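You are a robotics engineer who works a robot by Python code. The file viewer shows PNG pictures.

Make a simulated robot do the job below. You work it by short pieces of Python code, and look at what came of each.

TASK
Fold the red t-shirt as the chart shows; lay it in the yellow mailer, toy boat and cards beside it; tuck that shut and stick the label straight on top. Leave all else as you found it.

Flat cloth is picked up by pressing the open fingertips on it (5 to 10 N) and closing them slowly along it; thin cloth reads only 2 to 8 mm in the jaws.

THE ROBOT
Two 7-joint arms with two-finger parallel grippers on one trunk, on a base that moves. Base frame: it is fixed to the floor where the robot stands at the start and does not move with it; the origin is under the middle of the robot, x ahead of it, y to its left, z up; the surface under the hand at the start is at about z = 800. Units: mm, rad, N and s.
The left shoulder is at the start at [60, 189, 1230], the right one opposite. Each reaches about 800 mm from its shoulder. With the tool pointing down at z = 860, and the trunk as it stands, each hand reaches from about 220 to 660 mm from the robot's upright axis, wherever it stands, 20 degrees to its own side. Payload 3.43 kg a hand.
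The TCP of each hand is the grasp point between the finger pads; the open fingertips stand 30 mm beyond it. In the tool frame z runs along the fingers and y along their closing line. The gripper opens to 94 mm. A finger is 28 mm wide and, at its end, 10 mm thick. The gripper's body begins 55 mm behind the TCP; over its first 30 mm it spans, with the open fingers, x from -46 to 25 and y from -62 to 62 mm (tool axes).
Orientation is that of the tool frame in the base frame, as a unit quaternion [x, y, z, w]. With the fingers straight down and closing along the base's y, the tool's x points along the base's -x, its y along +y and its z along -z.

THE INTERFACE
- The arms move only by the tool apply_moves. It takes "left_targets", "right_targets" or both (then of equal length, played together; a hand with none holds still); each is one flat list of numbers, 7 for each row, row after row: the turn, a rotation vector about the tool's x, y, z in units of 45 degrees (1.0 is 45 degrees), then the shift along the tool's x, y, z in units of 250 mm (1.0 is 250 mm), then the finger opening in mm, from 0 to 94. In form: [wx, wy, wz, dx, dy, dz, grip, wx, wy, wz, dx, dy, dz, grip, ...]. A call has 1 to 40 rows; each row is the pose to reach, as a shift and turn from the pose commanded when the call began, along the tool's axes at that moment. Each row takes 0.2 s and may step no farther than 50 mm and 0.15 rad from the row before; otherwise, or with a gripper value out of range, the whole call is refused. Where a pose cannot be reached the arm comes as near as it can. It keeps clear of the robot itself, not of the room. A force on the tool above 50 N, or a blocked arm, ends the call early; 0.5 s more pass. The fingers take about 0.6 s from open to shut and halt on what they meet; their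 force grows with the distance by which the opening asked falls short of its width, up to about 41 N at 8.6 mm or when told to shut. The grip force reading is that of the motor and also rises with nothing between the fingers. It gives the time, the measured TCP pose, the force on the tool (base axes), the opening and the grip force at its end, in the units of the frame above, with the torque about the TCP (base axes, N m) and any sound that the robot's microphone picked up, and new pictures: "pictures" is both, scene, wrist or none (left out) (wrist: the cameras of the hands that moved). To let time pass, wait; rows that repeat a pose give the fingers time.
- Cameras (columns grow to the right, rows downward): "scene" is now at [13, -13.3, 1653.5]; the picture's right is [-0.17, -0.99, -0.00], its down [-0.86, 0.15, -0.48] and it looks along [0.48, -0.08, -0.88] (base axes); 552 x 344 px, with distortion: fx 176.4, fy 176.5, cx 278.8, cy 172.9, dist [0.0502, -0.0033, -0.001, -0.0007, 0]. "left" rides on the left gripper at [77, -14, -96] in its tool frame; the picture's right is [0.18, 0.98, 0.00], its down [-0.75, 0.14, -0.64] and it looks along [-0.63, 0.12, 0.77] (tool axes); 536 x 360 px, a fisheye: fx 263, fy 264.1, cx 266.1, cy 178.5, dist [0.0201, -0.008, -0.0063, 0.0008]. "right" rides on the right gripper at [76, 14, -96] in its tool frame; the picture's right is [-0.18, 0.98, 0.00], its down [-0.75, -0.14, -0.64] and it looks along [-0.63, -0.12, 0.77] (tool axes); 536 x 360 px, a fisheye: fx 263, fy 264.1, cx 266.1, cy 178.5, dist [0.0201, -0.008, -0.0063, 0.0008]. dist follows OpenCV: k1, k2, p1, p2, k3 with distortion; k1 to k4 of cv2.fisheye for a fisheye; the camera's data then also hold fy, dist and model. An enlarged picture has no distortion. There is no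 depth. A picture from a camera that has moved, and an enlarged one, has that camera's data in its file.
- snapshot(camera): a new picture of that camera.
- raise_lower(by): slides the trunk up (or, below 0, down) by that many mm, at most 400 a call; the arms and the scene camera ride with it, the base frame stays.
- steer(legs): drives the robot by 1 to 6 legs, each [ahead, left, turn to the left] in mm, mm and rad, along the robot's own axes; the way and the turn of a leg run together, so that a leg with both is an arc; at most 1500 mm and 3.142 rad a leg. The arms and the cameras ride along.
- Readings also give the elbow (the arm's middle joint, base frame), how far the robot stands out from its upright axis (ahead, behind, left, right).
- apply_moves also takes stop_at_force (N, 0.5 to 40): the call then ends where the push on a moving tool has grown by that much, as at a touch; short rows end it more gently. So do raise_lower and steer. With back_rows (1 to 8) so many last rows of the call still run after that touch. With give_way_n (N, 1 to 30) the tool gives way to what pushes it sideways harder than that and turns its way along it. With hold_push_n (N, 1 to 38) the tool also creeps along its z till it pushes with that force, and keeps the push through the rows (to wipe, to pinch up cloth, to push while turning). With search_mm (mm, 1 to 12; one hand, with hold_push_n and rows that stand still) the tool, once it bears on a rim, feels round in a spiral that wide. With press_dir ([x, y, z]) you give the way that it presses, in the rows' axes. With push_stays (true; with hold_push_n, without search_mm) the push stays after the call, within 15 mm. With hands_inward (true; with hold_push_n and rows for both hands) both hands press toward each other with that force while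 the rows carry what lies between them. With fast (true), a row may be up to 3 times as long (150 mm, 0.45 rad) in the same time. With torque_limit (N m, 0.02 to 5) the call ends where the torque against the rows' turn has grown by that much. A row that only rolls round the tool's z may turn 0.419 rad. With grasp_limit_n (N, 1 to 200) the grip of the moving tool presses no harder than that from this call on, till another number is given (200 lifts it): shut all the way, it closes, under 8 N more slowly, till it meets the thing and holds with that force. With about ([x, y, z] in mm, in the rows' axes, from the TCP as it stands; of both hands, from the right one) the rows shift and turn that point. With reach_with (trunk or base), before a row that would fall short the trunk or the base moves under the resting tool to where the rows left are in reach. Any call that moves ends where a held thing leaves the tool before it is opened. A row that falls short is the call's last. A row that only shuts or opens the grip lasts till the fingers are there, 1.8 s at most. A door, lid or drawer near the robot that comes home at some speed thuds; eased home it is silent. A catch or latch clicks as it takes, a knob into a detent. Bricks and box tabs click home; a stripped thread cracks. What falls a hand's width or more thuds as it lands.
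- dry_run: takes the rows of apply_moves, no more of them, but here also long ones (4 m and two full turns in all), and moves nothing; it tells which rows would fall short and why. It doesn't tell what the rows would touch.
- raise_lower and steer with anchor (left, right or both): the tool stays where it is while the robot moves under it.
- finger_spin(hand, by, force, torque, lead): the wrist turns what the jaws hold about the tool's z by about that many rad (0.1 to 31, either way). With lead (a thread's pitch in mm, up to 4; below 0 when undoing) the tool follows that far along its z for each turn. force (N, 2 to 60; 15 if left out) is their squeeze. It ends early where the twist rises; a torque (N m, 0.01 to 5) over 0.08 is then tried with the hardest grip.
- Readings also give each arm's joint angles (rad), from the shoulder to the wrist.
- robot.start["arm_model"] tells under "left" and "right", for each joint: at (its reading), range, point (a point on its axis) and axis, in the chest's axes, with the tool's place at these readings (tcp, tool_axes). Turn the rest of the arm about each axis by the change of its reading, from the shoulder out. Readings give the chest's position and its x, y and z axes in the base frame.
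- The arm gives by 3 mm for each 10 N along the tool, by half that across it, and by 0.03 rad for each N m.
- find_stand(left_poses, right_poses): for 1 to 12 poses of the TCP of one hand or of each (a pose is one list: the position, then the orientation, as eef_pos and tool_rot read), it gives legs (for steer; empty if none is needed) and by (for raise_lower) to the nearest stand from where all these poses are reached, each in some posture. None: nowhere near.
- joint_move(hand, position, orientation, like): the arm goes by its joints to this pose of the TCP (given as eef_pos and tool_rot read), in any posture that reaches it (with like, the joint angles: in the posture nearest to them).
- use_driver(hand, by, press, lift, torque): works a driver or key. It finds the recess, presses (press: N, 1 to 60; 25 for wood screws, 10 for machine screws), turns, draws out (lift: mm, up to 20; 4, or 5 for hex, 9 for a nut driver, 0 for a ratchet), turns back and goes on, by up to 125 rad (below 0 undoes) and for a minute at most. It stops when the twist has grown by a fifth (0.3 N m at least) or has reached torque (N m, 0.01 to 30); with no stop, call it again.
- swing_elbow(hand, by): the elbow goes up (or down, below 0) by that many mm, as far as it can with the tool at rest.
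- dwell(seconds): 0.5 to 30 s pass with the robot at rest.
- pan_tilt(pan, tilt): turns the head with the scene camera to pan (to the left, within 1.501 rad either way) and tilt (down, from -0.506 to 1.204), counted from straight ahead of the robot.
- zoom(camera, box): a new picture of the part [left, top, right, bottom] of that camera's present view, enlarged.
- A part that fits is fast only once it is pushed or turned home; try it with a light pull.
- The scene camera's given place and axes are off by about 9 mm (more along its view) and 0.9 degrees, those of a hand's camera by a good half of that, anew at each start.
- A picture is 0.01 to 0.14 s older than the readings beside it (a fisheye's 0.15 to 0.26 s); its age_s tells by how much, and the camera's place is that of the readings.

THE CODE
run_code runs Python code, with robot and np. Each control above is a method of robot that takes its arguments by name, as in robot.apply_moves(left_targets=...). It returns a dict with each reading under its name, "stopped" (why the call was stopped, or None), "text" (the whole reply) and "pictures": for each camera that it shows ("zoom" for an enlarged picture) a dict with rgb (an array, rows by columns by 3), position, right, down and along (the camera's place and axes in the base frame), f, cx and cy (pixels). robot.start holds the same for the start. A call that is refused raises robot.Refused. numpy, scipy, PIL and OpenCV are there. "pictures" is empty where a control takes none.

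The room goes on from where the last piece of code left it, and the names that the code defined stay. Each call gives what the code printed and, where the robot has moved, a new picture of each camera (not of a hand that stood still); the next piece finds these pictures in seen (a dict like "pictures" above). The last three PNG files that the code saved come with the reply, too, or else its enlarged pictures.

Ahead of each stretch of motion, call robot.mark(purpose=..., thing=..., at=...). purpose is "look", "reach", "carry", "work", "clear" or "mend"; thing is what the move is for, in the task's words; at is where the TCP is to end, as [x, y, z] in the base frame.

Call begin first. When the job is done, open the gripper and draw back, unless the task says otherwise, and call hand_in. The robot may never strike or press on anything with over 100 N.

Request:
begin()

```text
The code runs in /workdir/runs/start0.
time: 0.0
left_eef_pos: [406.1, 65.0, 1017.3]
left_tool_rot: [0.0, 1.0, 0.002, -0.004]
left_ft_force: [0.0, 0.0, 0.0]
left_moment: [0.0, 0.0, 0.0]
left_grip_width: 93.9
left_gripper_force: 0.1
left_joint angles: [-0.344, 0.48, 0.37, 1.826, -0.002, 0.473, 0.346]
left_elbow: [263.0, 116.1, 1449.1]
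right_eef_pos: [310.5, -278.3, 963.5]
right_tool_rot: [0.0, 1.0, -0.001, 0.002]
right_ft_force: [0.0, 0.0, 0.0]
right_moment: [0.0, 0.0, 0.0]
right_grip_width: 93.9
right_gripper_force: 0.1
right_joint angles: [0.342, 0.222, 0.838, 1.937, 0.0, 0.138, -0.342]
right_elbow: [239.1, -253.0, 1432.2]
trunk travel left (down, up): [-802.0, 188.0]
robot x, y, heading: [1.1, 0.7, 0.005]
stands out: [460.0, 230.0, 270.0, 340.0]
chest position: [1.8, -0.9, 1229.7]
chest axes: [[1.0, 0.0, -0.0014], [0.0, 1.0, 0.0007], [0.0014, -0.0007, 1.0]]
head pan, tilt: [-0.171, 1.065]
at 0 s; pictures: scene, right, left
```

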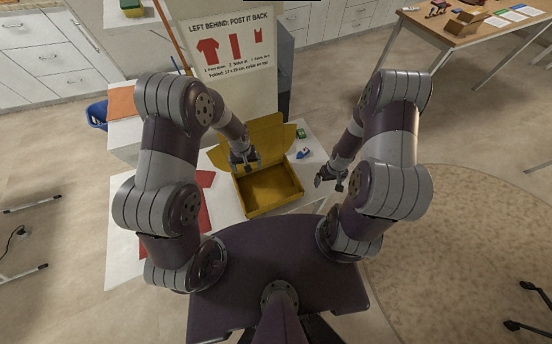

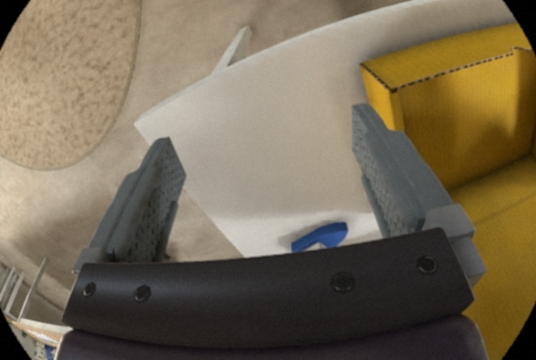

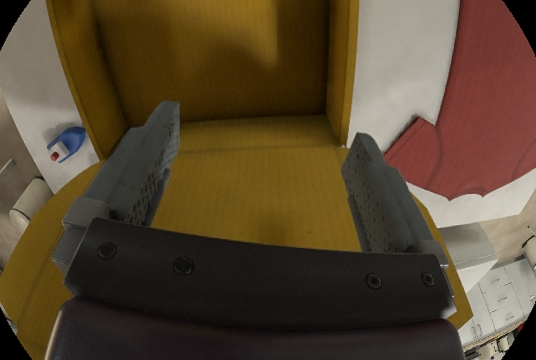

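```python
from PIL import Image
import cv2, json
print(robot.start.keys())
print({k:(v if k!='rgb' else v.shape) for k,v in robot.start['pictures']['scene'].items()})
print(robot.start['arm_model'])
def sv(p,name,scale=1):
    im=Image.fromarray(p['rgb'].astype(np.uint8))
    if scale!=1: im=im.resize((int(im.width*scale),int(im.height*scale)),Image.LANCZOS)
    im.save(name)
z=robot.zoom(camera='scene',box=[180,5,290,90]); print(z['text']); sv(z['pictures']['zoom'],'a.png')
z=robot.zoom(camera='scene',box=[200,105,340,225]); sv(z['pictures']['zoom'],'b.png')
z=robot.zoom(camera='scene',box=[90,70,250,300]); sv(z['pictures']['zoom'],'c.png')
print({k:(v if k!='rgb' else v.shape) for k,v in z['pictures']['zoom'].items()})
```

```text
dict_keys(['stopped', 'text', 'time', 'left_eef_pos', 'left_tool_rot', 'left_ft_force', 'left_moment', 'left_grip_width', 'left_gripper_force', 'left_joint angles', 'left_elbow', 'right_eef_pos', 'right_tool_rot', 'right_ft_force', 'right_moment', 'right_grip_width', 'right_gripper_force', 'right_joint angles', 'right_elbow', 'trunk travel left (down, up)', 'robot x, y, heading', 'stands out', 'chest position', 'chest axes', 'head pan, tilt', 'pictures', 'arm_model'])
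{'position': array([  13. ,  -13.3, 1653.5]), 'right': array([-1.699e-01, -9.855e-01, -4.000e-04]), 'down': array([-0.8626,  0.1489, -0.4835]), 'along': array([ 0.4766, -0.0818, -0.8753]), 'f': 176.4, 'cx': 278.8, 'cy': 172.9, 'fy': 176.5, 'dist': array([ 0.0502, -0.0033, -0.001 , -0.0007,  0.    ]), 'model': 'radial', 'age_s': 0.103, 'rgb': (344, 552, 3)}
{'left': {'at': [-0.34366, 0.48031, 0.37071, 1.82596, -0.00122, 0.47298, 0.3447], 'range': [[-2.25147, 2.25147], [-0.31416, 2.70526], [-0.45379, 1.65806], [0.03491, 2.56563], [-2.86234, 2.86234], [-2.00713, 0.95993], [-3.00197, 3.00197]], 'point': [[58.4, 189.6, -99.6], [58.3, 189.7, 0.4], [127.1, 165.0, 141.3], [261.0, 117.2, 220.1], [326.8, 93.6, 158.3], [404.6, 65.7, -6.0], [404.2, 65.9, -76.0]], 'axis': [[-0.0014, 0.0007, 1.0], [0.3369, 0.9415, -0.0002], [0.3369, 0.9415, -0.0002], [0.3369, 0.9415, -0.0002], [-0.4232, 0.1516, 0.8933], [0.338, 0.9412, 0.0004], [0.0062, -0.0027, 1.0]], 'slides': [False, False, False, False, False, False, False], 'tcp': [403.3, 66.3, -211.0], 'tool_axes': [[-1.0, 0.0, 0.0062], [0.0, 1.0, 0.0027], [-0.0062, 0.0027, -1.0]]}, 'right': {'at': [0.34191, 0.22235, 0.83741, 1.93801, -0.00017, 0.1384, -0.34156], 'range': [[-2.25147, 2.25147], [-0.31416, 2.70526], [-0.45379, 1.65806], [0.03491, 2.56563], [-2.86234, 2.86234], [-2.00713, 0.95993], [-3.00197, 3.00197]], 'point': [[58.4, -188.1, -99.4], [58.3, -188.0, 0.6], [91.1, -199.6, 155.5], [237.4, -251.7, 203.1], [281.6, -267.5, 122.5], [306.6, -276.4, -59.5], [307.1, -276.6, -129.5]], 'axis': [[0.0014, -0.0007, -1.0], [0.3353, 0.9421, -0.0002], [0.3353, 0.9421, -0.0002], [0.3353, 0.9421, -0.0002], [0.1364, -0.0487, -0.9895], [0.3352, 0.9422, -0.0002], [0.0064, -0.0025, -1.0]], 'slides': [False, False, False, False, False, False, False], 'tcp':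 [307.9, -276.9, -264.5], 'tool_axes': [[-1.0, 0.0002, -0.0064], [0.0002, 1.0, -0.0025], [0.0064, -0.0025, -1.0]]}}
4.32 times; it has an f, cx and cy of its own
{'position': array([  13. ,  -13.3, 1653.5]), 'right': array([-1.699e-01, -9.855e-01, -4.000e-04]), 'down': array([-0.8626,  0.1489, -0.4835]), 'along': array([ 0.4766, -0.0818, -0.8753]), 'f': 271.7, 'cx': 405.1, 'cy': 155.4, 'age_s': 0.103, 'rgb': (347, 552, 3)}
at 0 s; pictures: a.png, b.png, c.png
```

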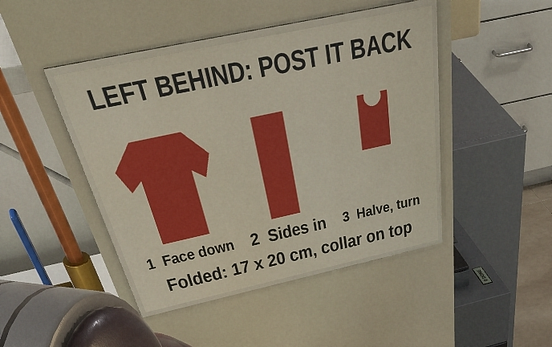

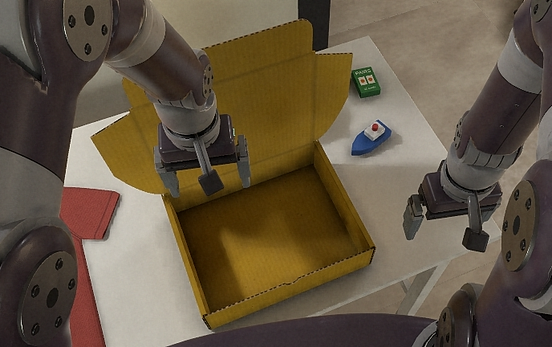

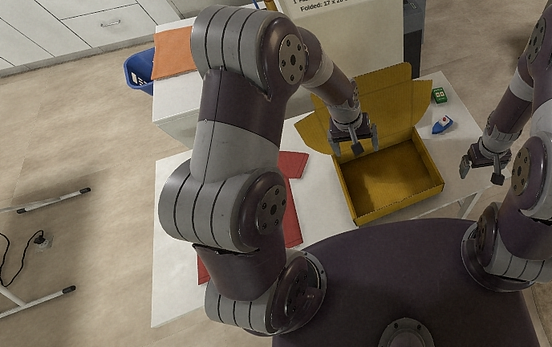

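```python
from scipy.spatial.transform import Rotation as Rot
def ray(p,u,v):
    fx=p['f']; fy=p.get('fy',fx)
    if 'dist' in p and p.get('dist') is not None:
        K=np.array([[fx,0,p['cx']],[0,fy,p['cy']],[0,0,1.]])
        pts=np.array([[[u,v]]],float)
        if p['model']=='radial': n=cv2.undistortPointsIter(pts,K,np.array(p['dist'],float),None,None,(3,100,1e-9))[0,0]
        else: n=cv2.fisheye.undistortPoints(pts,K,np.array(p['dist'],float)[:4])[0,0]
    else: n=np.array([(u-p['cx'])/fx,(v-p['cy'])/fy])
    d=n[0]*np.array(p['right'])+n[1]*np.array(p['down'])+np.array(p['along'])
    return d/np.linalg.norm(d)
def bp(p,u,v,z=800):
    d=ray(p,u,v); o=np.array(p['position']); return o+d*(z-o[2])/d[2]
def proj(p,P):
    P=np.atleast_2d(np.array(P,float))-np.array(p['position'])
    c=np.stack([P@p['right'],P@p['down'],P@p['along']],1)
    fx=p['f']; fy=p.get('fy',fx)
    K=np.array([[fx,0,p['cx']],[0,fy,p['cy']],[0,0,1.]])
    if 'dist' in p and p.get('dist') is not None:
        if p['model']=='radial':
            return cv2.projectPoints(c,np.zeros(3),np.zeros(3),K,np.array(p['dist'],float))[0][:,0]
        r=np.hypot(c[:,0],c[:,1]); th=np.arctan2(r,c[:,2]); k=p['dist']
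        td=th*(1+k[0]*th**2+k[1]*th**4+k[2]*th**6+k[3]*th**8)
        s=td/np.maximum(r,1e-9)
        return np.stack([fx*c[:,0]*s+p['cx'],fy*c[:,1]*s+p['cy']],1)
    return np.stack([fx*c[:,0]/c[:,2]+p['cx'],fy*c[:,1]/c[:,2]+p['cy']],1)
def tri(obs):
    A=np.zeros((3,3));b=np.zeros(3);L=[]
    for p,u,v in obs:
        d=ray(p,u,v);o=np.array(p['position']);M=np.eye(3)-np.outer(d,d);A+=M;b+=M@o;L.append((M,o))
    X=np.linalg.solve(A,b); return X,[round(float(np.linalg.norm(M@(X-o))),1) for M,o in L]
def ortho(p,x0,x1,y0,y1,z=800,res=1.0,grid=50,name=None):
    # image: up = +x, left = +y
    xs=np.arange(x1,x0,-res); ys=np.arange(y1,y0,-res)
    X,Y=np.meshgrid(xs,ys,indexing='ij')
    P=np.stack([X.ravel(),Y.ravel(),np.full(X.size,z)],1)
    uv=proj(p,P).reshape(len(xs),len(ys),2).astype(np.float32)
    front=((P-np.array(p['position']))@p['along']).reshape(X.shape)>1
    im=cv2.remap(p['rgb'].astype(np.uint8),uv[...,0],uv[...,1],cv2.INTER_CUBIC)
    im[~front]=0
    if grid:
        ov=im.copy()
        for x in np.arange(np.ceil(x0/grid)*grid,x1,grid):
            r=int(round((x1-x)/res)); cv2.line(ov,(0,r),(im.shape[1],r),(0,255,255),1); cv2.putText(im,str(int(x)),(2,r-2),0,0.4,(0,255,255),1)
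        for y in np.arange(np.ceil(y0/grid)*grid,y1,grid):
            c=int(round((y1-y)/res)); cv2.line(ov,(c,0),(c,im.shape[0]),(0,255,255),1); cv2.putText(im,str(int(y)),(c+2,12),0,0.4,(0,255,255),1)
        im=cv2.addWeighted(im,0.8,ov,0.2,0)
    if name: Image.fromarray(im).save(name)
    return im
S0=robot.start['pictures']
print({k:(v if k!='rgb' else v.shape) for k,v in S0['left'].items()})
ortho(S0['scene'],100,900,-450,850,res=1.3,name='a.png',grid=100)
z=robot.zoom(camera='left',box=[340,0,536,260]); sv(z['pictures']['zoom'],'b.png')
z=robot.zoom(camera='scene',box=[80,0,230,140]); sv(z['pictures']['zoom'],'c.png')
```

```text
{'position': array([ 331.2,   50.7, 1113.3]), 'right': array([-0.1836,  0.983 ,  0.0056]), 'down': array([0.7595, 0.1383, 0.6356]), 'along': array([ 0.624 ,  0.121 , -0.7721]), 'f': 263.0, 'cx': 266.1, 'cy': 178.5, 'fy': 264.1, 'dist': array([ 0.0201, -0.008 , -0.0063,  0.0008]), 'model': 'fisheye', 'age_s': 0.184, 'rgb': (360, 536, 3)}
at 0 s; pictures: a.png, b.png, c.png
```

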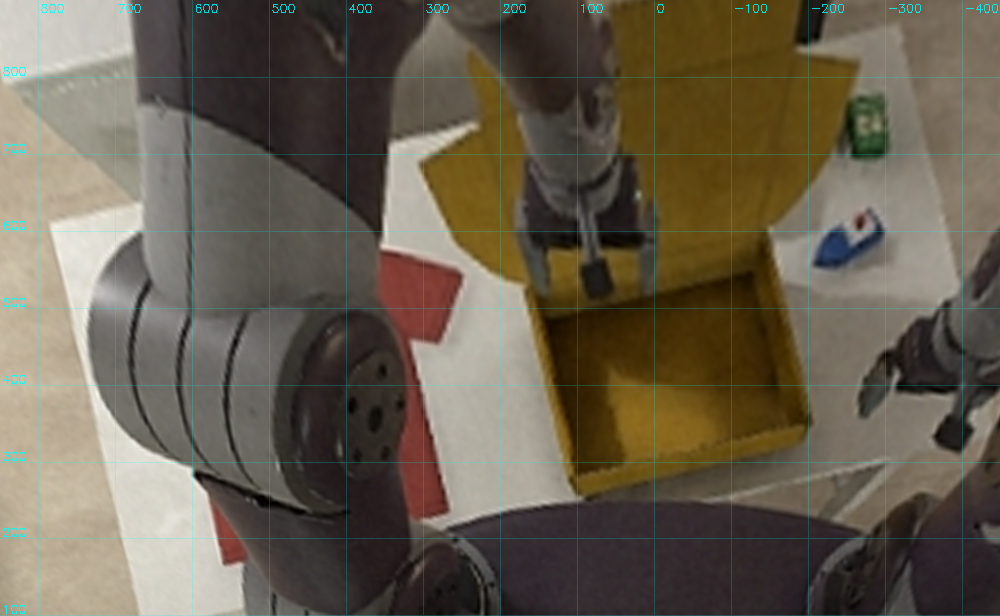

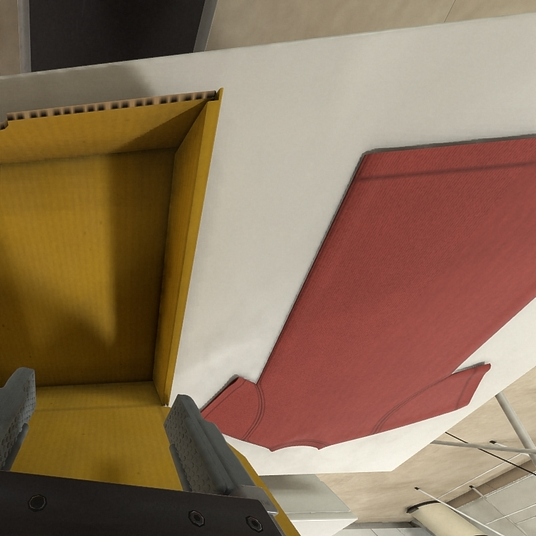

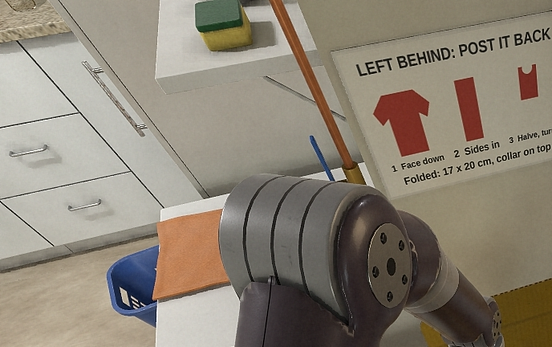

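```python
ortho(S0['left'],100,900,-450,850,res=1.3,name='a.png',grid=100)
ortho(S0['right'],100,900,-650,450,res=1.3,name='b.png',grid=100)
z=robot.zoom(camera='scene',box=[270,100,340,180]); sv(z['pictures']['zoom'],'c.png')
```

```text
at 0 s; pictures: a.png, b.png, c.png
```

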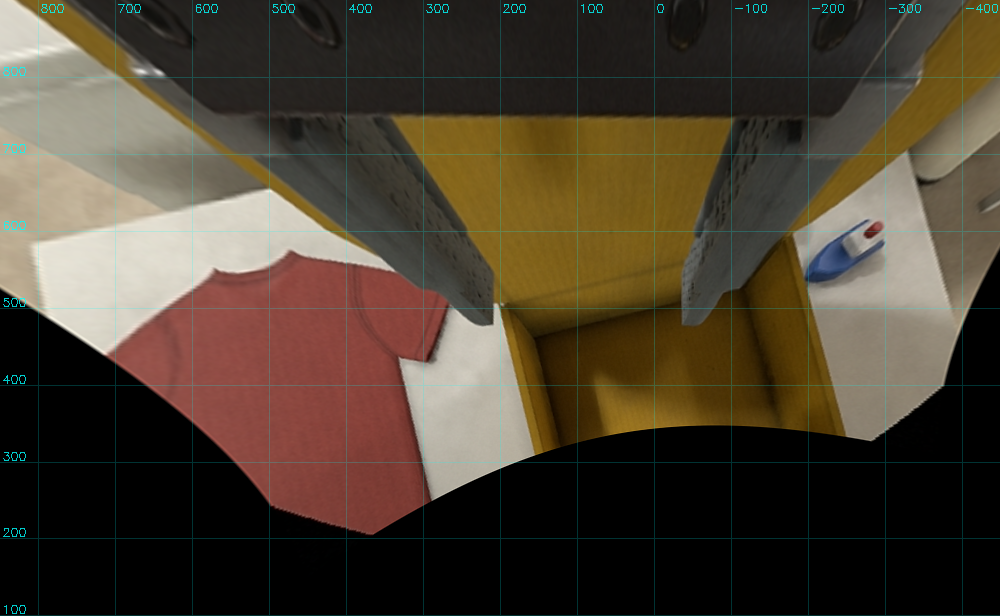

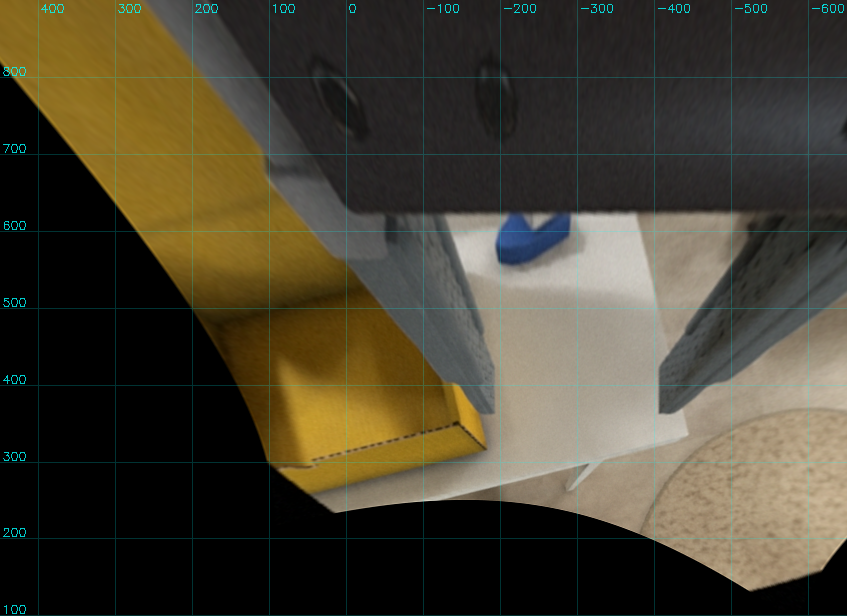

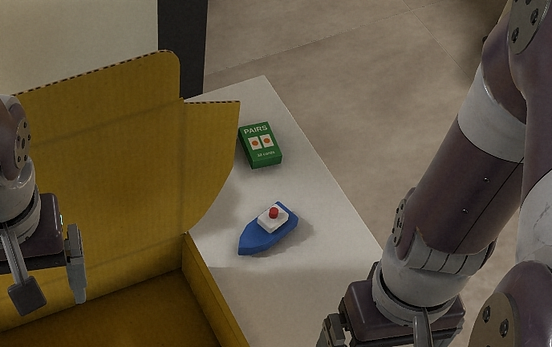

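```python
z=robot.zoom(camera='scene',box=[390,0,552,70]); sv(z['pictures']['zoom'],'a.png')
z=robot.zoom(camera='scene',box=[250,20,330,130]); sv(z['pictures']['zoom'],'b.png')
z=robot.zoom(camera='left',box=[380,100,536,300]); sv(z['pictures']['zoom'],'c.png')
```

```text
at 0 s; pictures: a.png, b.png, c.png
```

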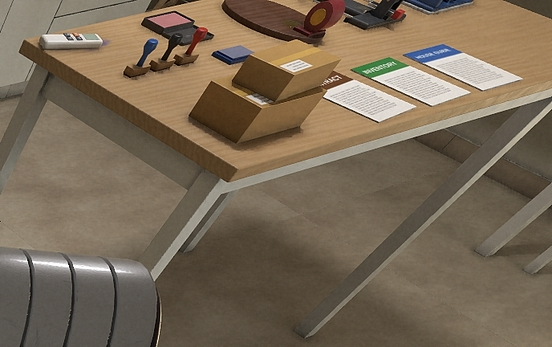

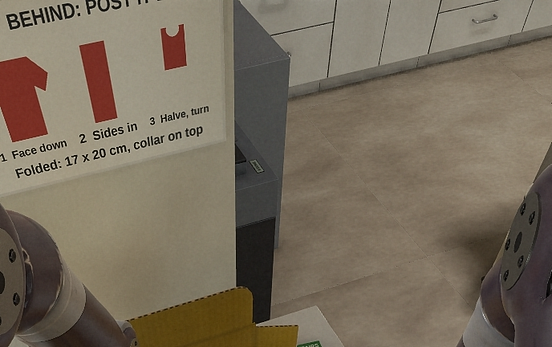

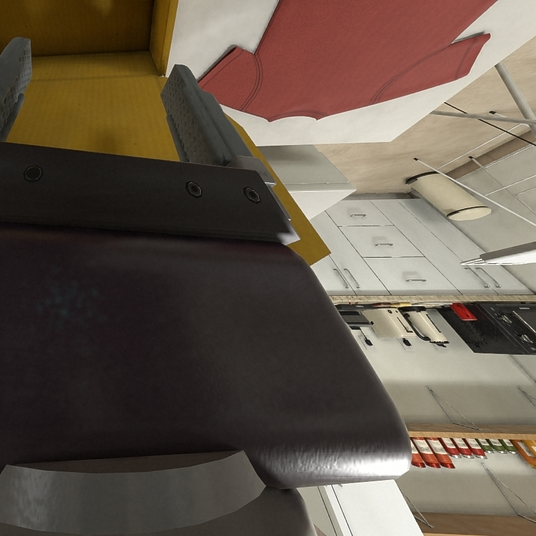

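```python
zl=robot.zoom(camera='left',box=[340,0,536,260])['pictures']['zoom']
for n,(u,v) in dict(hemR=(366,153),armpitR=(257,386),cuffRlo=(238,377),cuffRhi=(200,412),colR=(272,450),colL=(322,448),cuffLhi=(468,405),cuffLlo=(490,366),armpitL=(452,372),edge1=(0,73),edge2=(535,12),far=(392,471),far2=(260,474)).items():
    print(n,bp(zl,u,v,802).round(0))
zs=robot.zoom(camera='scene',box=[90,70,250,300])['pictures']['zoom']
for n,(u,v) in dict(hemR=(303,241),hemL=(198,284),cuffRlo=(302,178),cuffRhi=(309,153),tFL=(151,328),tBL=(155,160),tBR=(441,71)).items():
    print('s',n,bp(zs,u,v,802).round(0))
zb=robot.zoom(camera='scene',box=[200,105,340,225])['pictures']['zoom']
sv(zb,'a.png',2)
z=robot.zoom(camera='left',box=[380,120,536,215]); sv(z['pictures']['zoom'],'b.png',1.5)
sv(zl,'c.png',1.5)
```

```text
hemR [205. 279. 802.]
armpitR [439. 336. 802.]
cuffRlo [430. 295. 802.]
cuffRhi [506. 266. 802.]
colR [570. 470. 802.]
colL [546. 573. 802.]
cuffLhi [403. 744. 802.]
cuffLlo [340. 682. 802.]
armpitL [359. 634. 802.]
edge1 [228. -53. 802.]
edge2 [129. 340. 802.]
far [582. 810. 802.]
far2 [649. 499. 802.]
s hemR [236. 265. 802.]
s hemL [166. 557. 802.]
s cuffRlo [450. 270. 802.]
s cuffRhi [545. 246. 802.]
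s tFL [ 76. 660. 802.]
s tBL [609. 785. 802.]
s tBR [ 861. -317.  802.]
at 0 s; pictures: a.png, b.png, c.png
```

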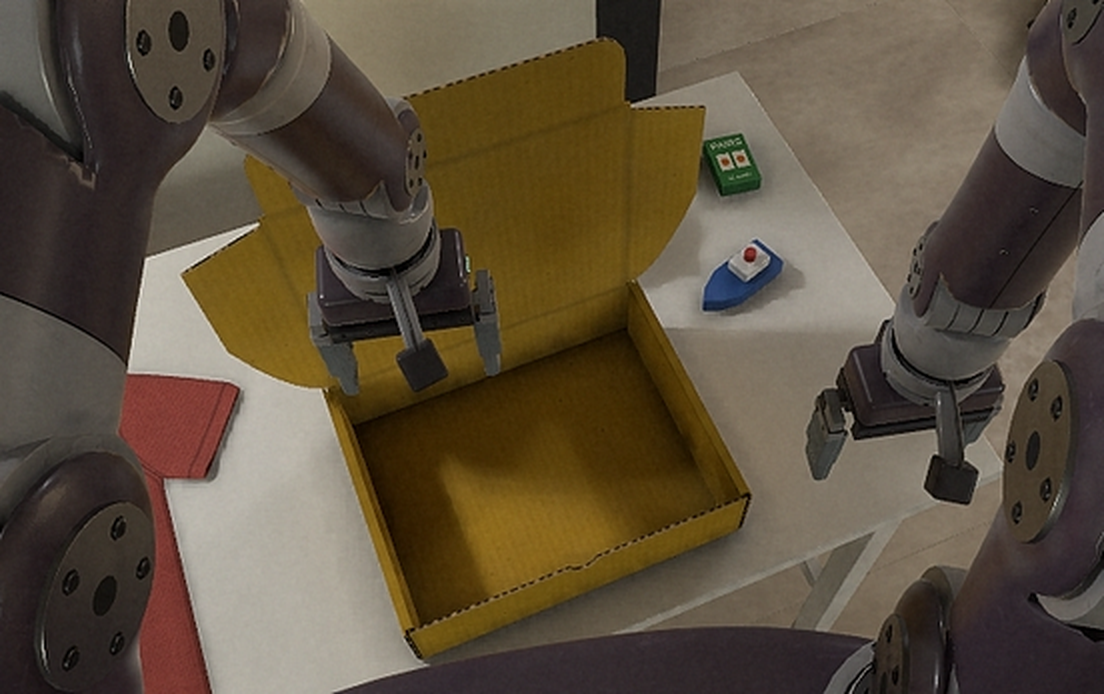

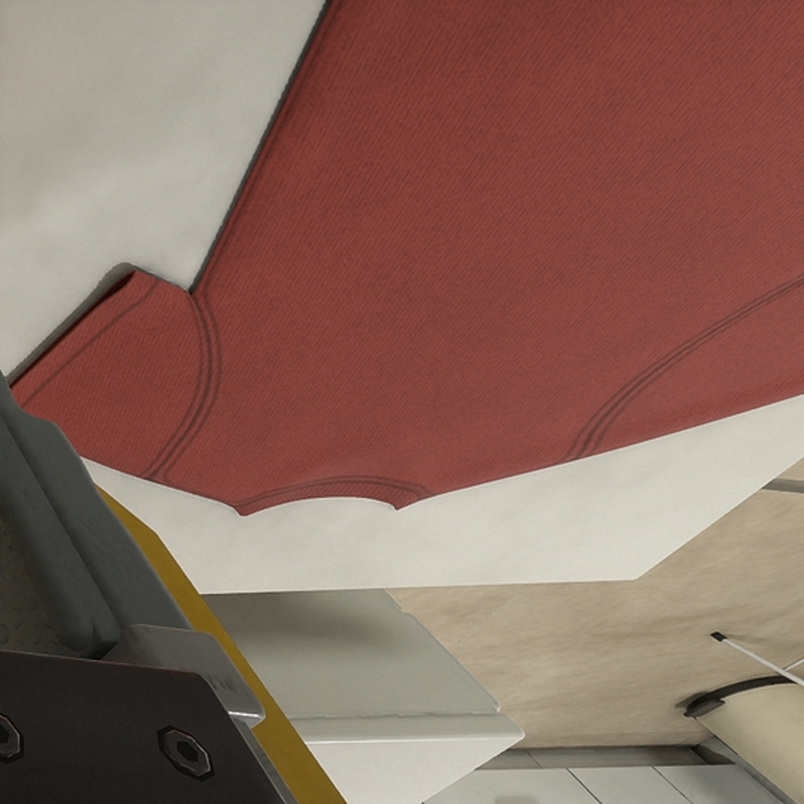

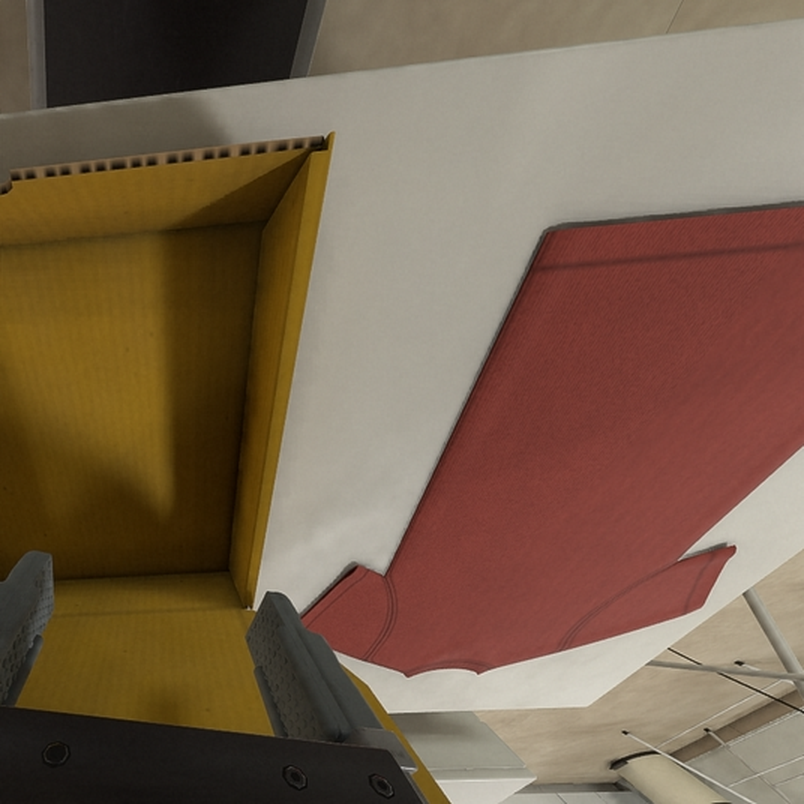

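```python
from scipy.optimize import least_squares
AM=robot.start['arm_model']
def fk(h,q):
    m=AM[h]; R=np.eye(3); t=np.zeros(3); pts=[]
    for i in range(7):
        p=np.array(m['point'][i]); ax=np.array(m['axis'][i]); ax=ax/np.linalg.norm(ax)
        pts.append(R@p+t)
        Ri=Rot.from_rotvec(ax*(q[i]-m['at'][i])).as_matrix()
        t=R@(p-Ri@p)+t; R=R@Ri
    return R@np.array(m['tcp'])+t, R@np.array(m['tool_axes']).T, np.array(pts)
def ik(h,P,R,q0=None,w=0.5):
    m=AM[h]; lo,hi=np.array(m['range']).T
    q0=np.clip(np.array(m['at'] if q0 is None else q0),lo+1e-3,hi-1e-3)
    def f(q):
        p,Rq,_=fk(h,q)
        return np.r_[p-P,200*Rot.from_matrix(Rq@R.T).as_rotvec(),w*(q-q0)]
    s=least_squares(f,q0,bounds=(lo,hi),max_nfev=60)
    return s.x,np.linalg.norm(s.fun[:3]),np.linalg.norm(s.fun[3:6])/200
for h in('left','right'):
    p=np.array(AM[h]['point']); print(np.linalg.norm(np.diff(p,axis=0),axis=1).round(0))
z=robot.zoom(camera='left',box=[0,0,536,60]); sv(z['pictures']['zoom'],'a.png',1.5); zL2=z['pictures']['zoom']; print({k:(v if k!='rgb' else v.shape) for k,v in zL2.items()})
z=robot.zoom(camera='right',box=[200,0,536,60]); sv(z['pictures']['zoom'],'b.png',1.5); zR2=z['pictures']['zoom']
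z=robot.zoom(camera='scene',box=[0,100,200,344]); sv(z['pictures']['zoom'],'c.png',1.5)
```

```text
[100. 159. 163.  93. 184.  70.]
[100. 159. 162.  93. 184.  70.]
{'position': array([ 331.2,   50.7, 1113.3]), 'right': array([-0.1836,  0.983 ,  0.0056]), 'down': array([0.7595, 0.1383, 0.6356]), 'along': array([ 0.624 ,  0.121 , -0.7721]), 'f': 125.0, 'cx': 267.8, 'cy': 267.8, 'age_s': 0.184, 'rgb': (536, 536, 3)}
at 0 s; pictures: a.png, b.png, c.png
```

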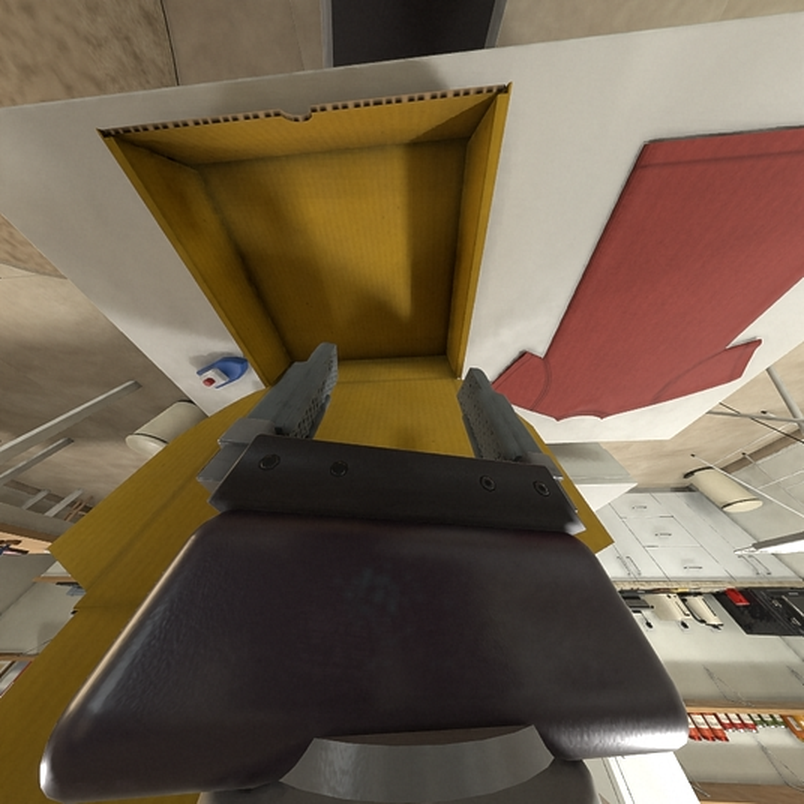

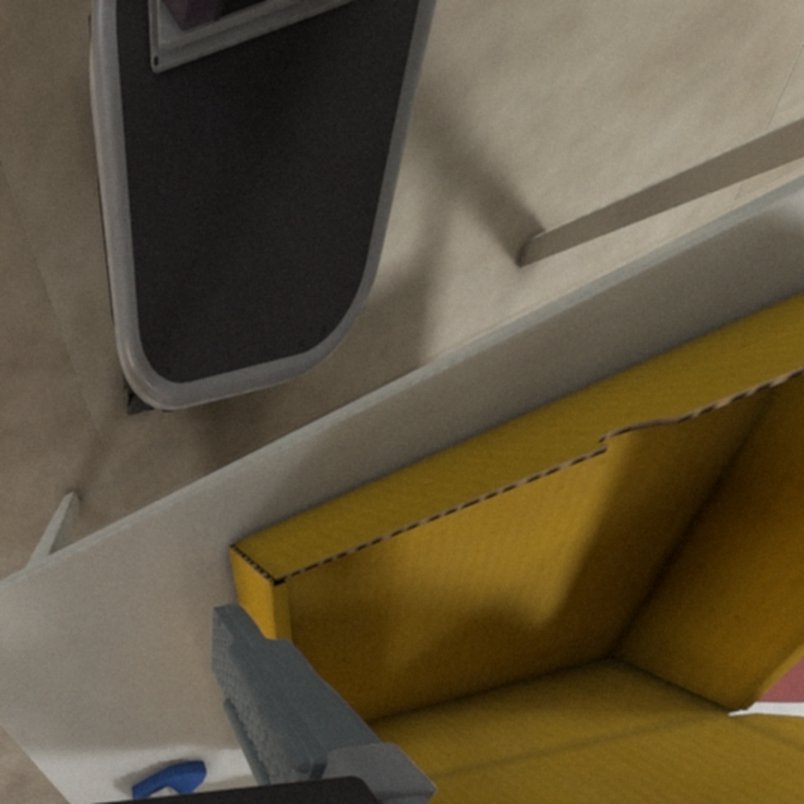

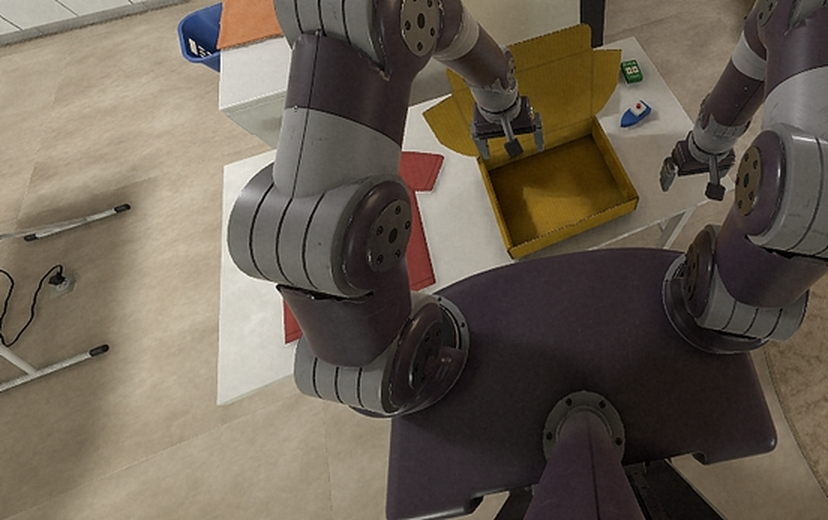

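```python
TH=0.235
EA=np.array([np.cos(TH),np.sin(TH),0]); ET=np.array([-np.sin(TH),np.cos(TH),0]); EZ=np.array([0,0,1.])
RT=np.stack([EA,ET,EZ],1)
def toT(P): return np.array(P)@RT
def frT(P): return RT@np.array(P,float)
for n,(u,v) in dict(foot1=(527,262),foot2=(72,495),c1=(135,400),c2=(330,360),c3=(435,0),c4=(95,0),col=(155,68)).items():
    print(n,[ (z,bp(zR2,u/1.5,v/1.5,z).round(0)[:2]) for z in (0,150,300)], toT(bp(zR2,u/1.5,v/1.5,0)).round(0))
for n,(u,v) in dict(l=(325,60),r=(498,40),l0=(325,0),r0=(510,0)).items():
    print(n,[ (z,bp(zL2,u/1.5,v/1.5,z).round(0)[:2]) for z in (0,150,300)])
z=robot.zoom(camera='right',box=[250,0,450,20]); sv(z['pictures']['zoom'],'a.png',1.5); zR3=z['pictures']['zoom']
z=robot.zoom(camera='right',box=[0,0,536,360]); sv(z['pictures']['zoom'],'b.png',1.5); zR4=z['pictures']['zoom']
z=robot.zoom(camera='scene',box=[150,200,400,344]); sv(z['pictures']['zoom'],'c.png',1.5)
```

```text
foot1 [(0, array([144., 613.])), (150, array([157., 489.])), (300, array([170., 365.]))] [283. 562.   0.]
foot2 [(0, array([ 360., -363.])), (150, array([ 342., -349.])), (300, array([ 324., -335.]))] [ 265. -437.    0.]
c1 [(0, array([ 201., -171.])), (150, array([ 205., -184.])), (300, array([ 210., -197.]))] [ 155. -213.    0.]
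c2 [(0, array([216., 266.])), (150, array([218., 191.])), (300, array([221., 116.]))] [272. 208.   0.]
c3 [(0, array([-156.,  323.])), (150, array([-100.,  240.])), (300, array([-45., 157.]))] [-76. 350.   0.]
c4 [(0, array([-250., -179.])), (150, array([-182., -191.])), (300, array([-113., -203.]))] [-285. -116.    0.]
col [(0, array([-182.,  -95.])), (150, array([-124., -118.])), (300, array([ -65., -142.]))] [-199.  -50.    0.]
l [(0, array([ -63., -256.])), (150, array([ -10., -215.])), (300, array([  43., -174.]))]
r [(0, array([-191.,  251.])), (150, array([-120.,  224.])), (300, array([-50., 197.]))]
l0 [(0, array([-152., -250.])), (150, array([ -87., -210.])), (300, array([ -22., -169.]))]
r0 [(0, array([-248.,  256.])), (150, array([-170.,  228.])), (300, array([-92., 201.]))]
at 0 s; pictures: a.png, b.png, c.png
```

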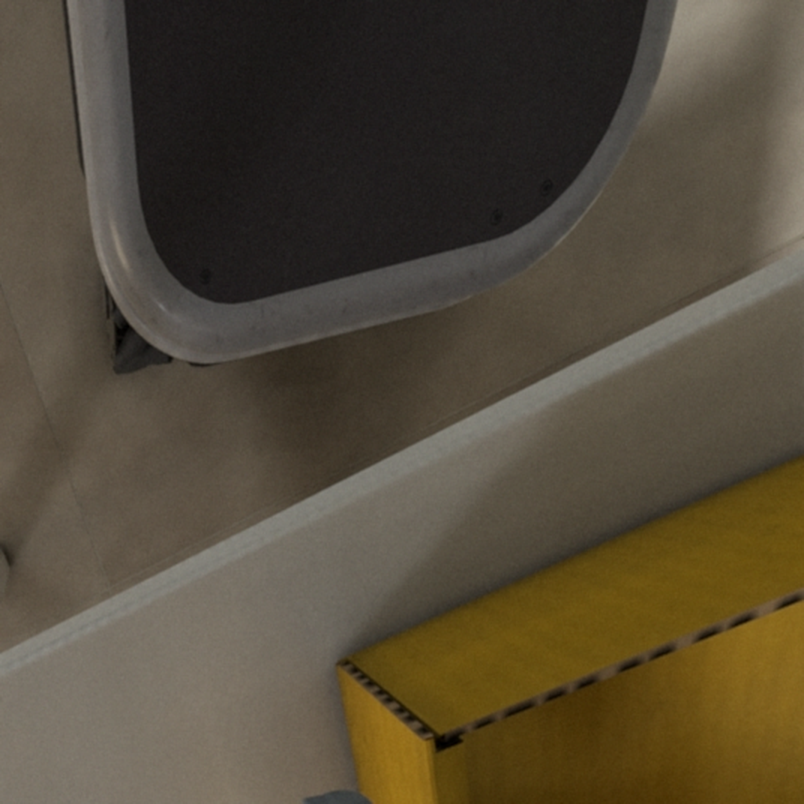

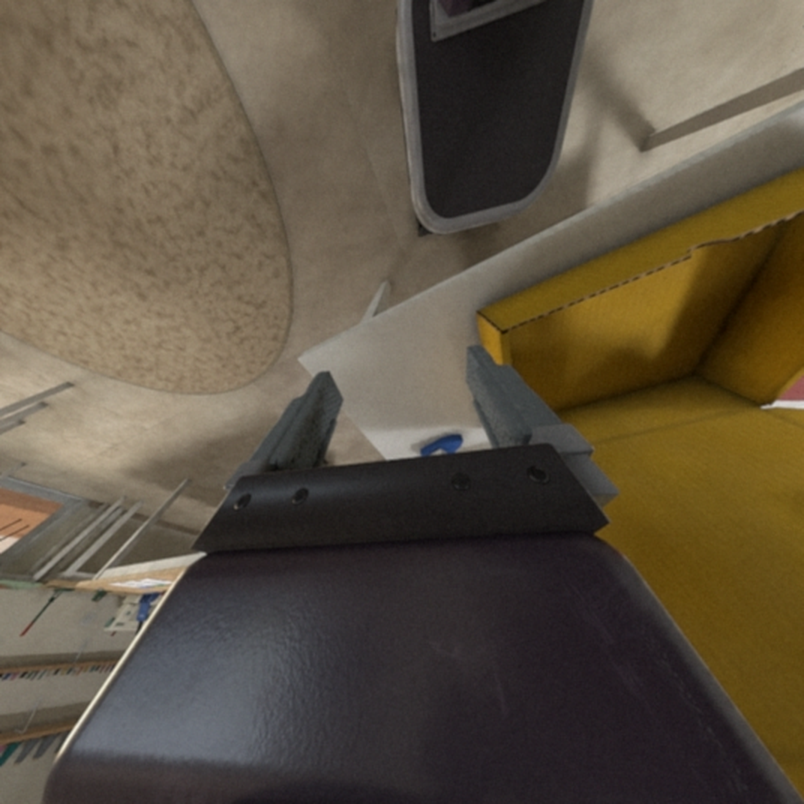

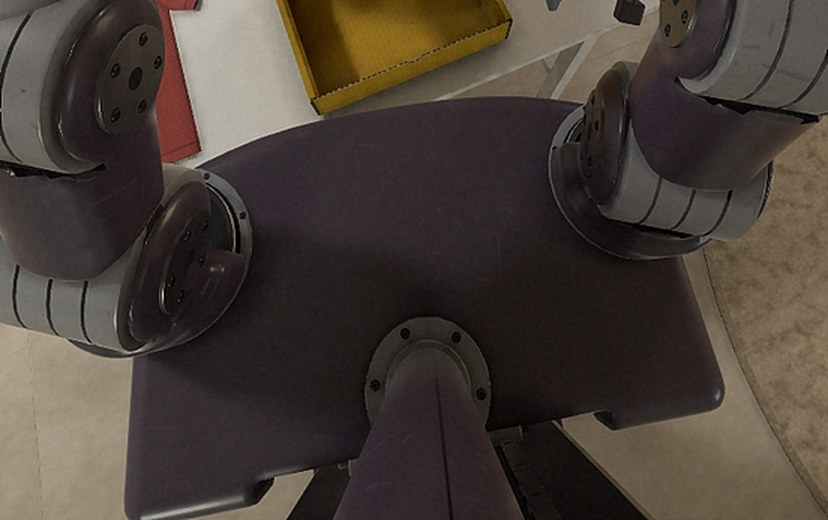

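```python
sc=S0['scene']
for n,(u,v) in dict(f1=(60,197),f2=(46,267),sock=(22,232),bin=(88,115),bin2=(105,128),cab=(107,150)).items():
    print(n,toT(bp(sc,u,v,20)).round(0), toT(bp(sc,u,v,300)).round(0),toT(bp(sc,u,v,800)).round(0))
for n,P in dict(tFL=(76,660,0),tBL=(609,785,0),tBR=(861,-317,0),far=(582,810,0)).items(): print(n,toT(P).round(0))
ortho(sc,-600,1600,200,2200,z=0,res=2.5,grid=200,name='a.png')
z=robot.zoom(camera='scene',box=[0,60,140,344]); sv(z['pictures']['zoom'],'b.png',1.5)
z=robot.zoom(camera='left',box=[480,60,536,260]); sv(z['pictures']['zoom'],'c.png',1.5)
```

```text
f1 [1403. 1595.   20.] [1164. 1319.  300.] [738. 826. 800.]
f2 [ 784. 1603.   20.] [ 651. 1325.  300.] [414. 830. 800.]
sock [1164. 1815.   20.] [ 966. 1502.  300.] [613. 941. 800.]
bin [2483. 1434.   20.] [2059. 1185.  300.] [1302.  742.  800.]
bin2 [2188. 1257.   20.] [1815. 1039.  300.] [1148.  649.  800.]
cab [1837. 1234.   20.] [1524. 1020.  300.] [964. 637. 800.]
tFL [228. 624.   0.]
tBL [775. 622.   0.]
tBR [ 764. -509.    0.]
far [755. 652.   0.]
at 0 s; pictures: a.png, b.png, c.png
```

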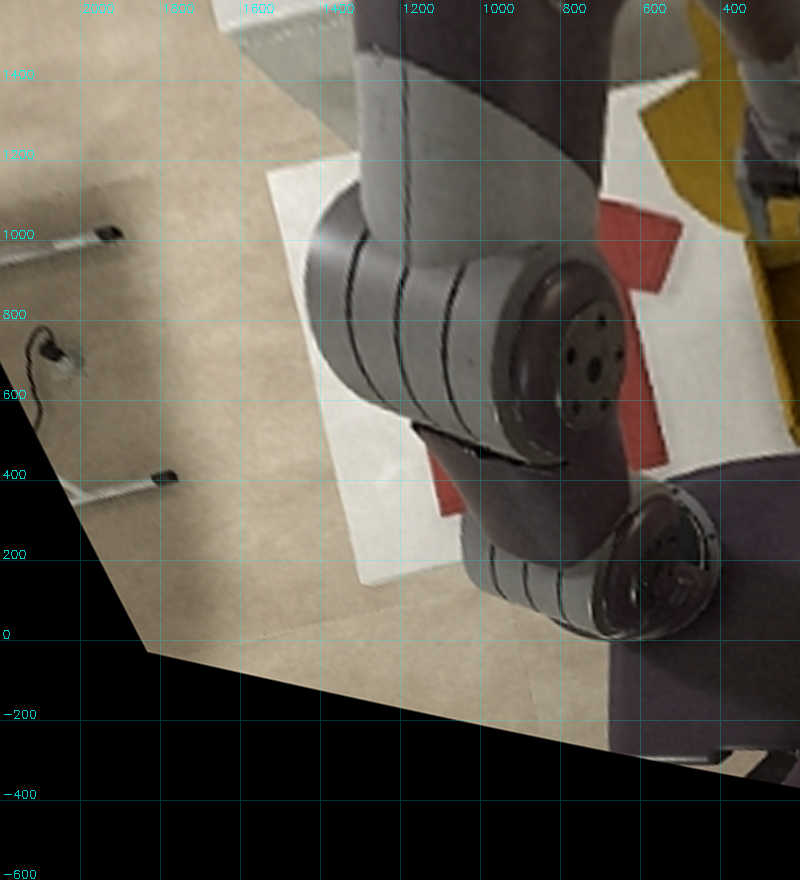

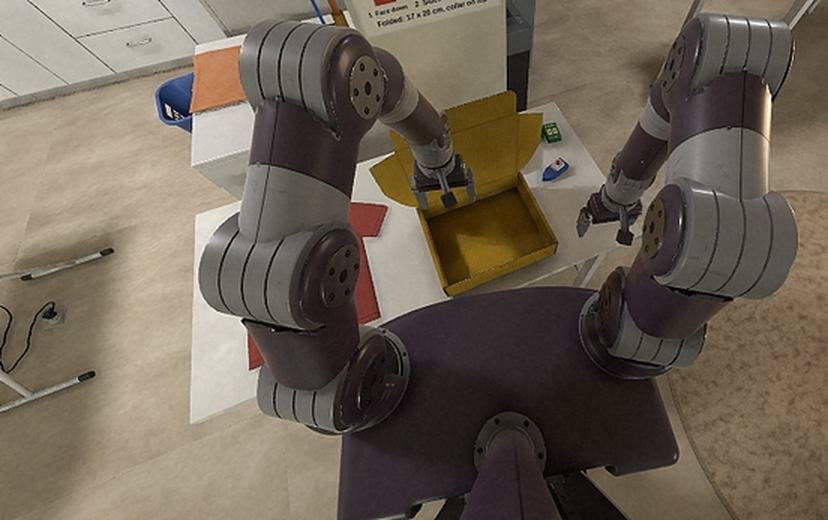

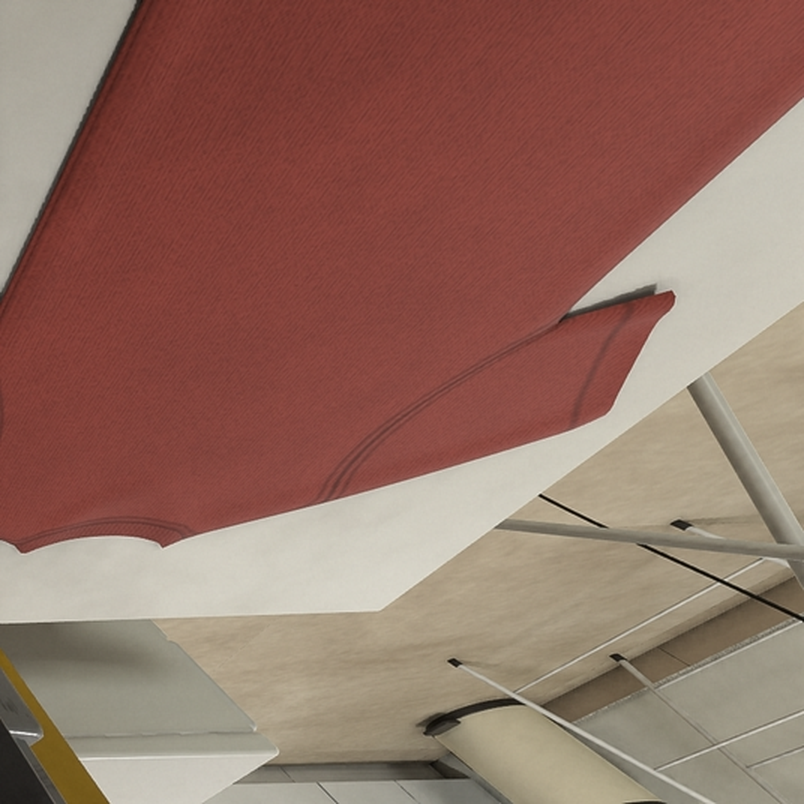

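```python
last=robot.start
def leg_to(P,h,frm=None):
    x,y,h0=last['robot x, y, heading'] if frm is None else frm
    d=np.array([P[0]-x,P[1]-y]); th=h-h0
    a=-(h0+th/2); v=np.array([[np.cos(a),-np.sin(a)],[np.sin(a),np.cos(a)]])@d
    if abs(th)>1e-6: v=v*(th/2)/np.sin(th/2)
    return [float(v[0]),float(v[1]),float(th)]
tgt=frT([5,365,0]); L=leg_to(tgt,TH); print(tgt,L)
robot.mark(purpose='reach',thing='red t-shirt',at=list(map(float,frT([410,430,1017]))))
last=robot.steer(legs=[L]); print(last['text'])
```

```text
[-80.12511801 356.13194951   0.        ] [-38.175545026949315, 363.4000118015949, 0.22999999999999998]
time: 2.5
left_eef_pos: [302.7, 503.8, 1017.0]
left_tool_rot: [-0.115, 0.993, 0.003, -0.006]
left_ft_force: [-0.2, 0.2, -0.1]
left_moment: [-0.03, -0.03, 0.0]
left_grip_width: 93.9
left_gripper_force: 0.0
left_joint angles: [-0.344, 0.482, 0.37, 1.826, -0.002, 0.475, 0.346]
left_elbow: [151.1, 523.1, 1449.0]
right_eef_pos: [288.5, 148.4, 962.5]
right_tool_rot: [-0.115, 0.993, 0.001, 0.001]
right_ft_force: [-0.3, -0.3, -0.2]
right_moment: [0.03, -0.04, 0.0]
right_grip_width: 93.9
right_gripper_force: 0.0
right_joint angles: [0.342, 0.225, 0.836, 1.936, 0.0, 0.141, -0.342]
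right_elbow: [212.0, 159.0, 1432.1]
trunk travel left (down, up): [-802.0, 188.0]
robot x, y, heading: [-77.9, 350.3, 0.226]
stands out: [460.0, 230.0, 270.0, 340.0]
chest position: [-75.9, 347.8, 1229.3]
chest axes: [[0.9737, 0.2279, -0.0016], [-0.2279, 0.9737, 0.0027], [0.0022, -0.0023, 1.0]]
head pan, tilt: [-0.171, 1.065]
at 2 s; pictures: scene, right, left
```

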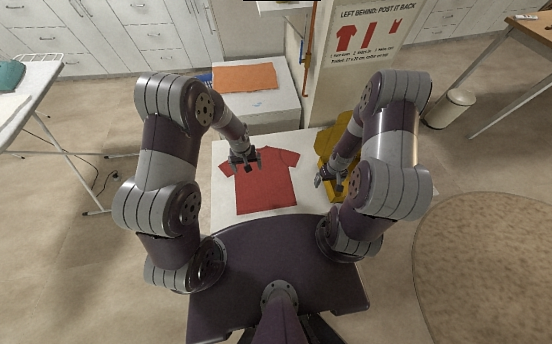

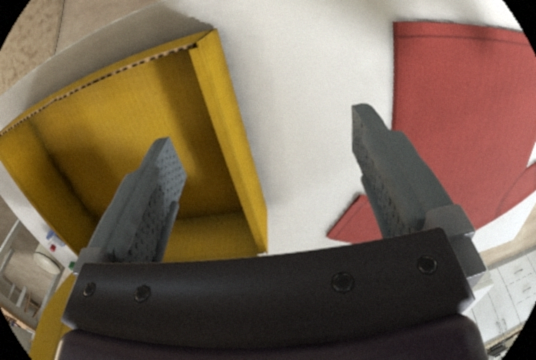

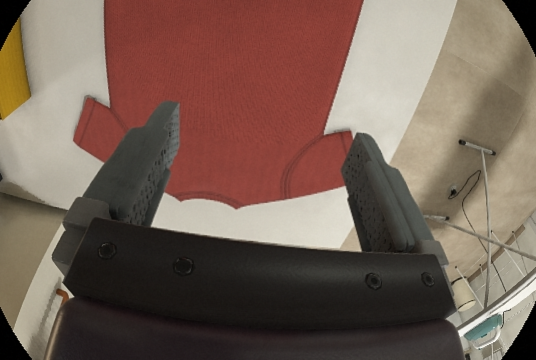

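```python
def orthoT(p,a0,a1,t0,t1,z=802,res=1.0,grid=50,name=None):
    q=dict(p)
    for k in('position','right','down','along'): q[k]=toT(p[k])
    return ortho(q,a0,a1,t0,t1,z,res,grid,name)
def Z(cam,box,name=None,s=1):
    p=robot.zoom(camera=cam,box=box)['pictures']['zoom']
    if name: sv(p,name,s)
    return p
def bpT(p,u,v,z=802): return toT(bp(p,u,v,z))
zs1=Z('scene',[200,120,330,225]); zl1=Z('left',[60,0,420,215]); zr1=Z('right',[300,0,536,250])
orthoT(zs1,180,780,50,680,res=0.75,name='a.png')
orthoT(zl1,180,780,50,680,res=0.75,name='b.png')
orthoT(zr1,180,780,50,680,res=0.75,name='c.png')
```

```text
at 2 s; pictures: a.png, b.png, c.png
```

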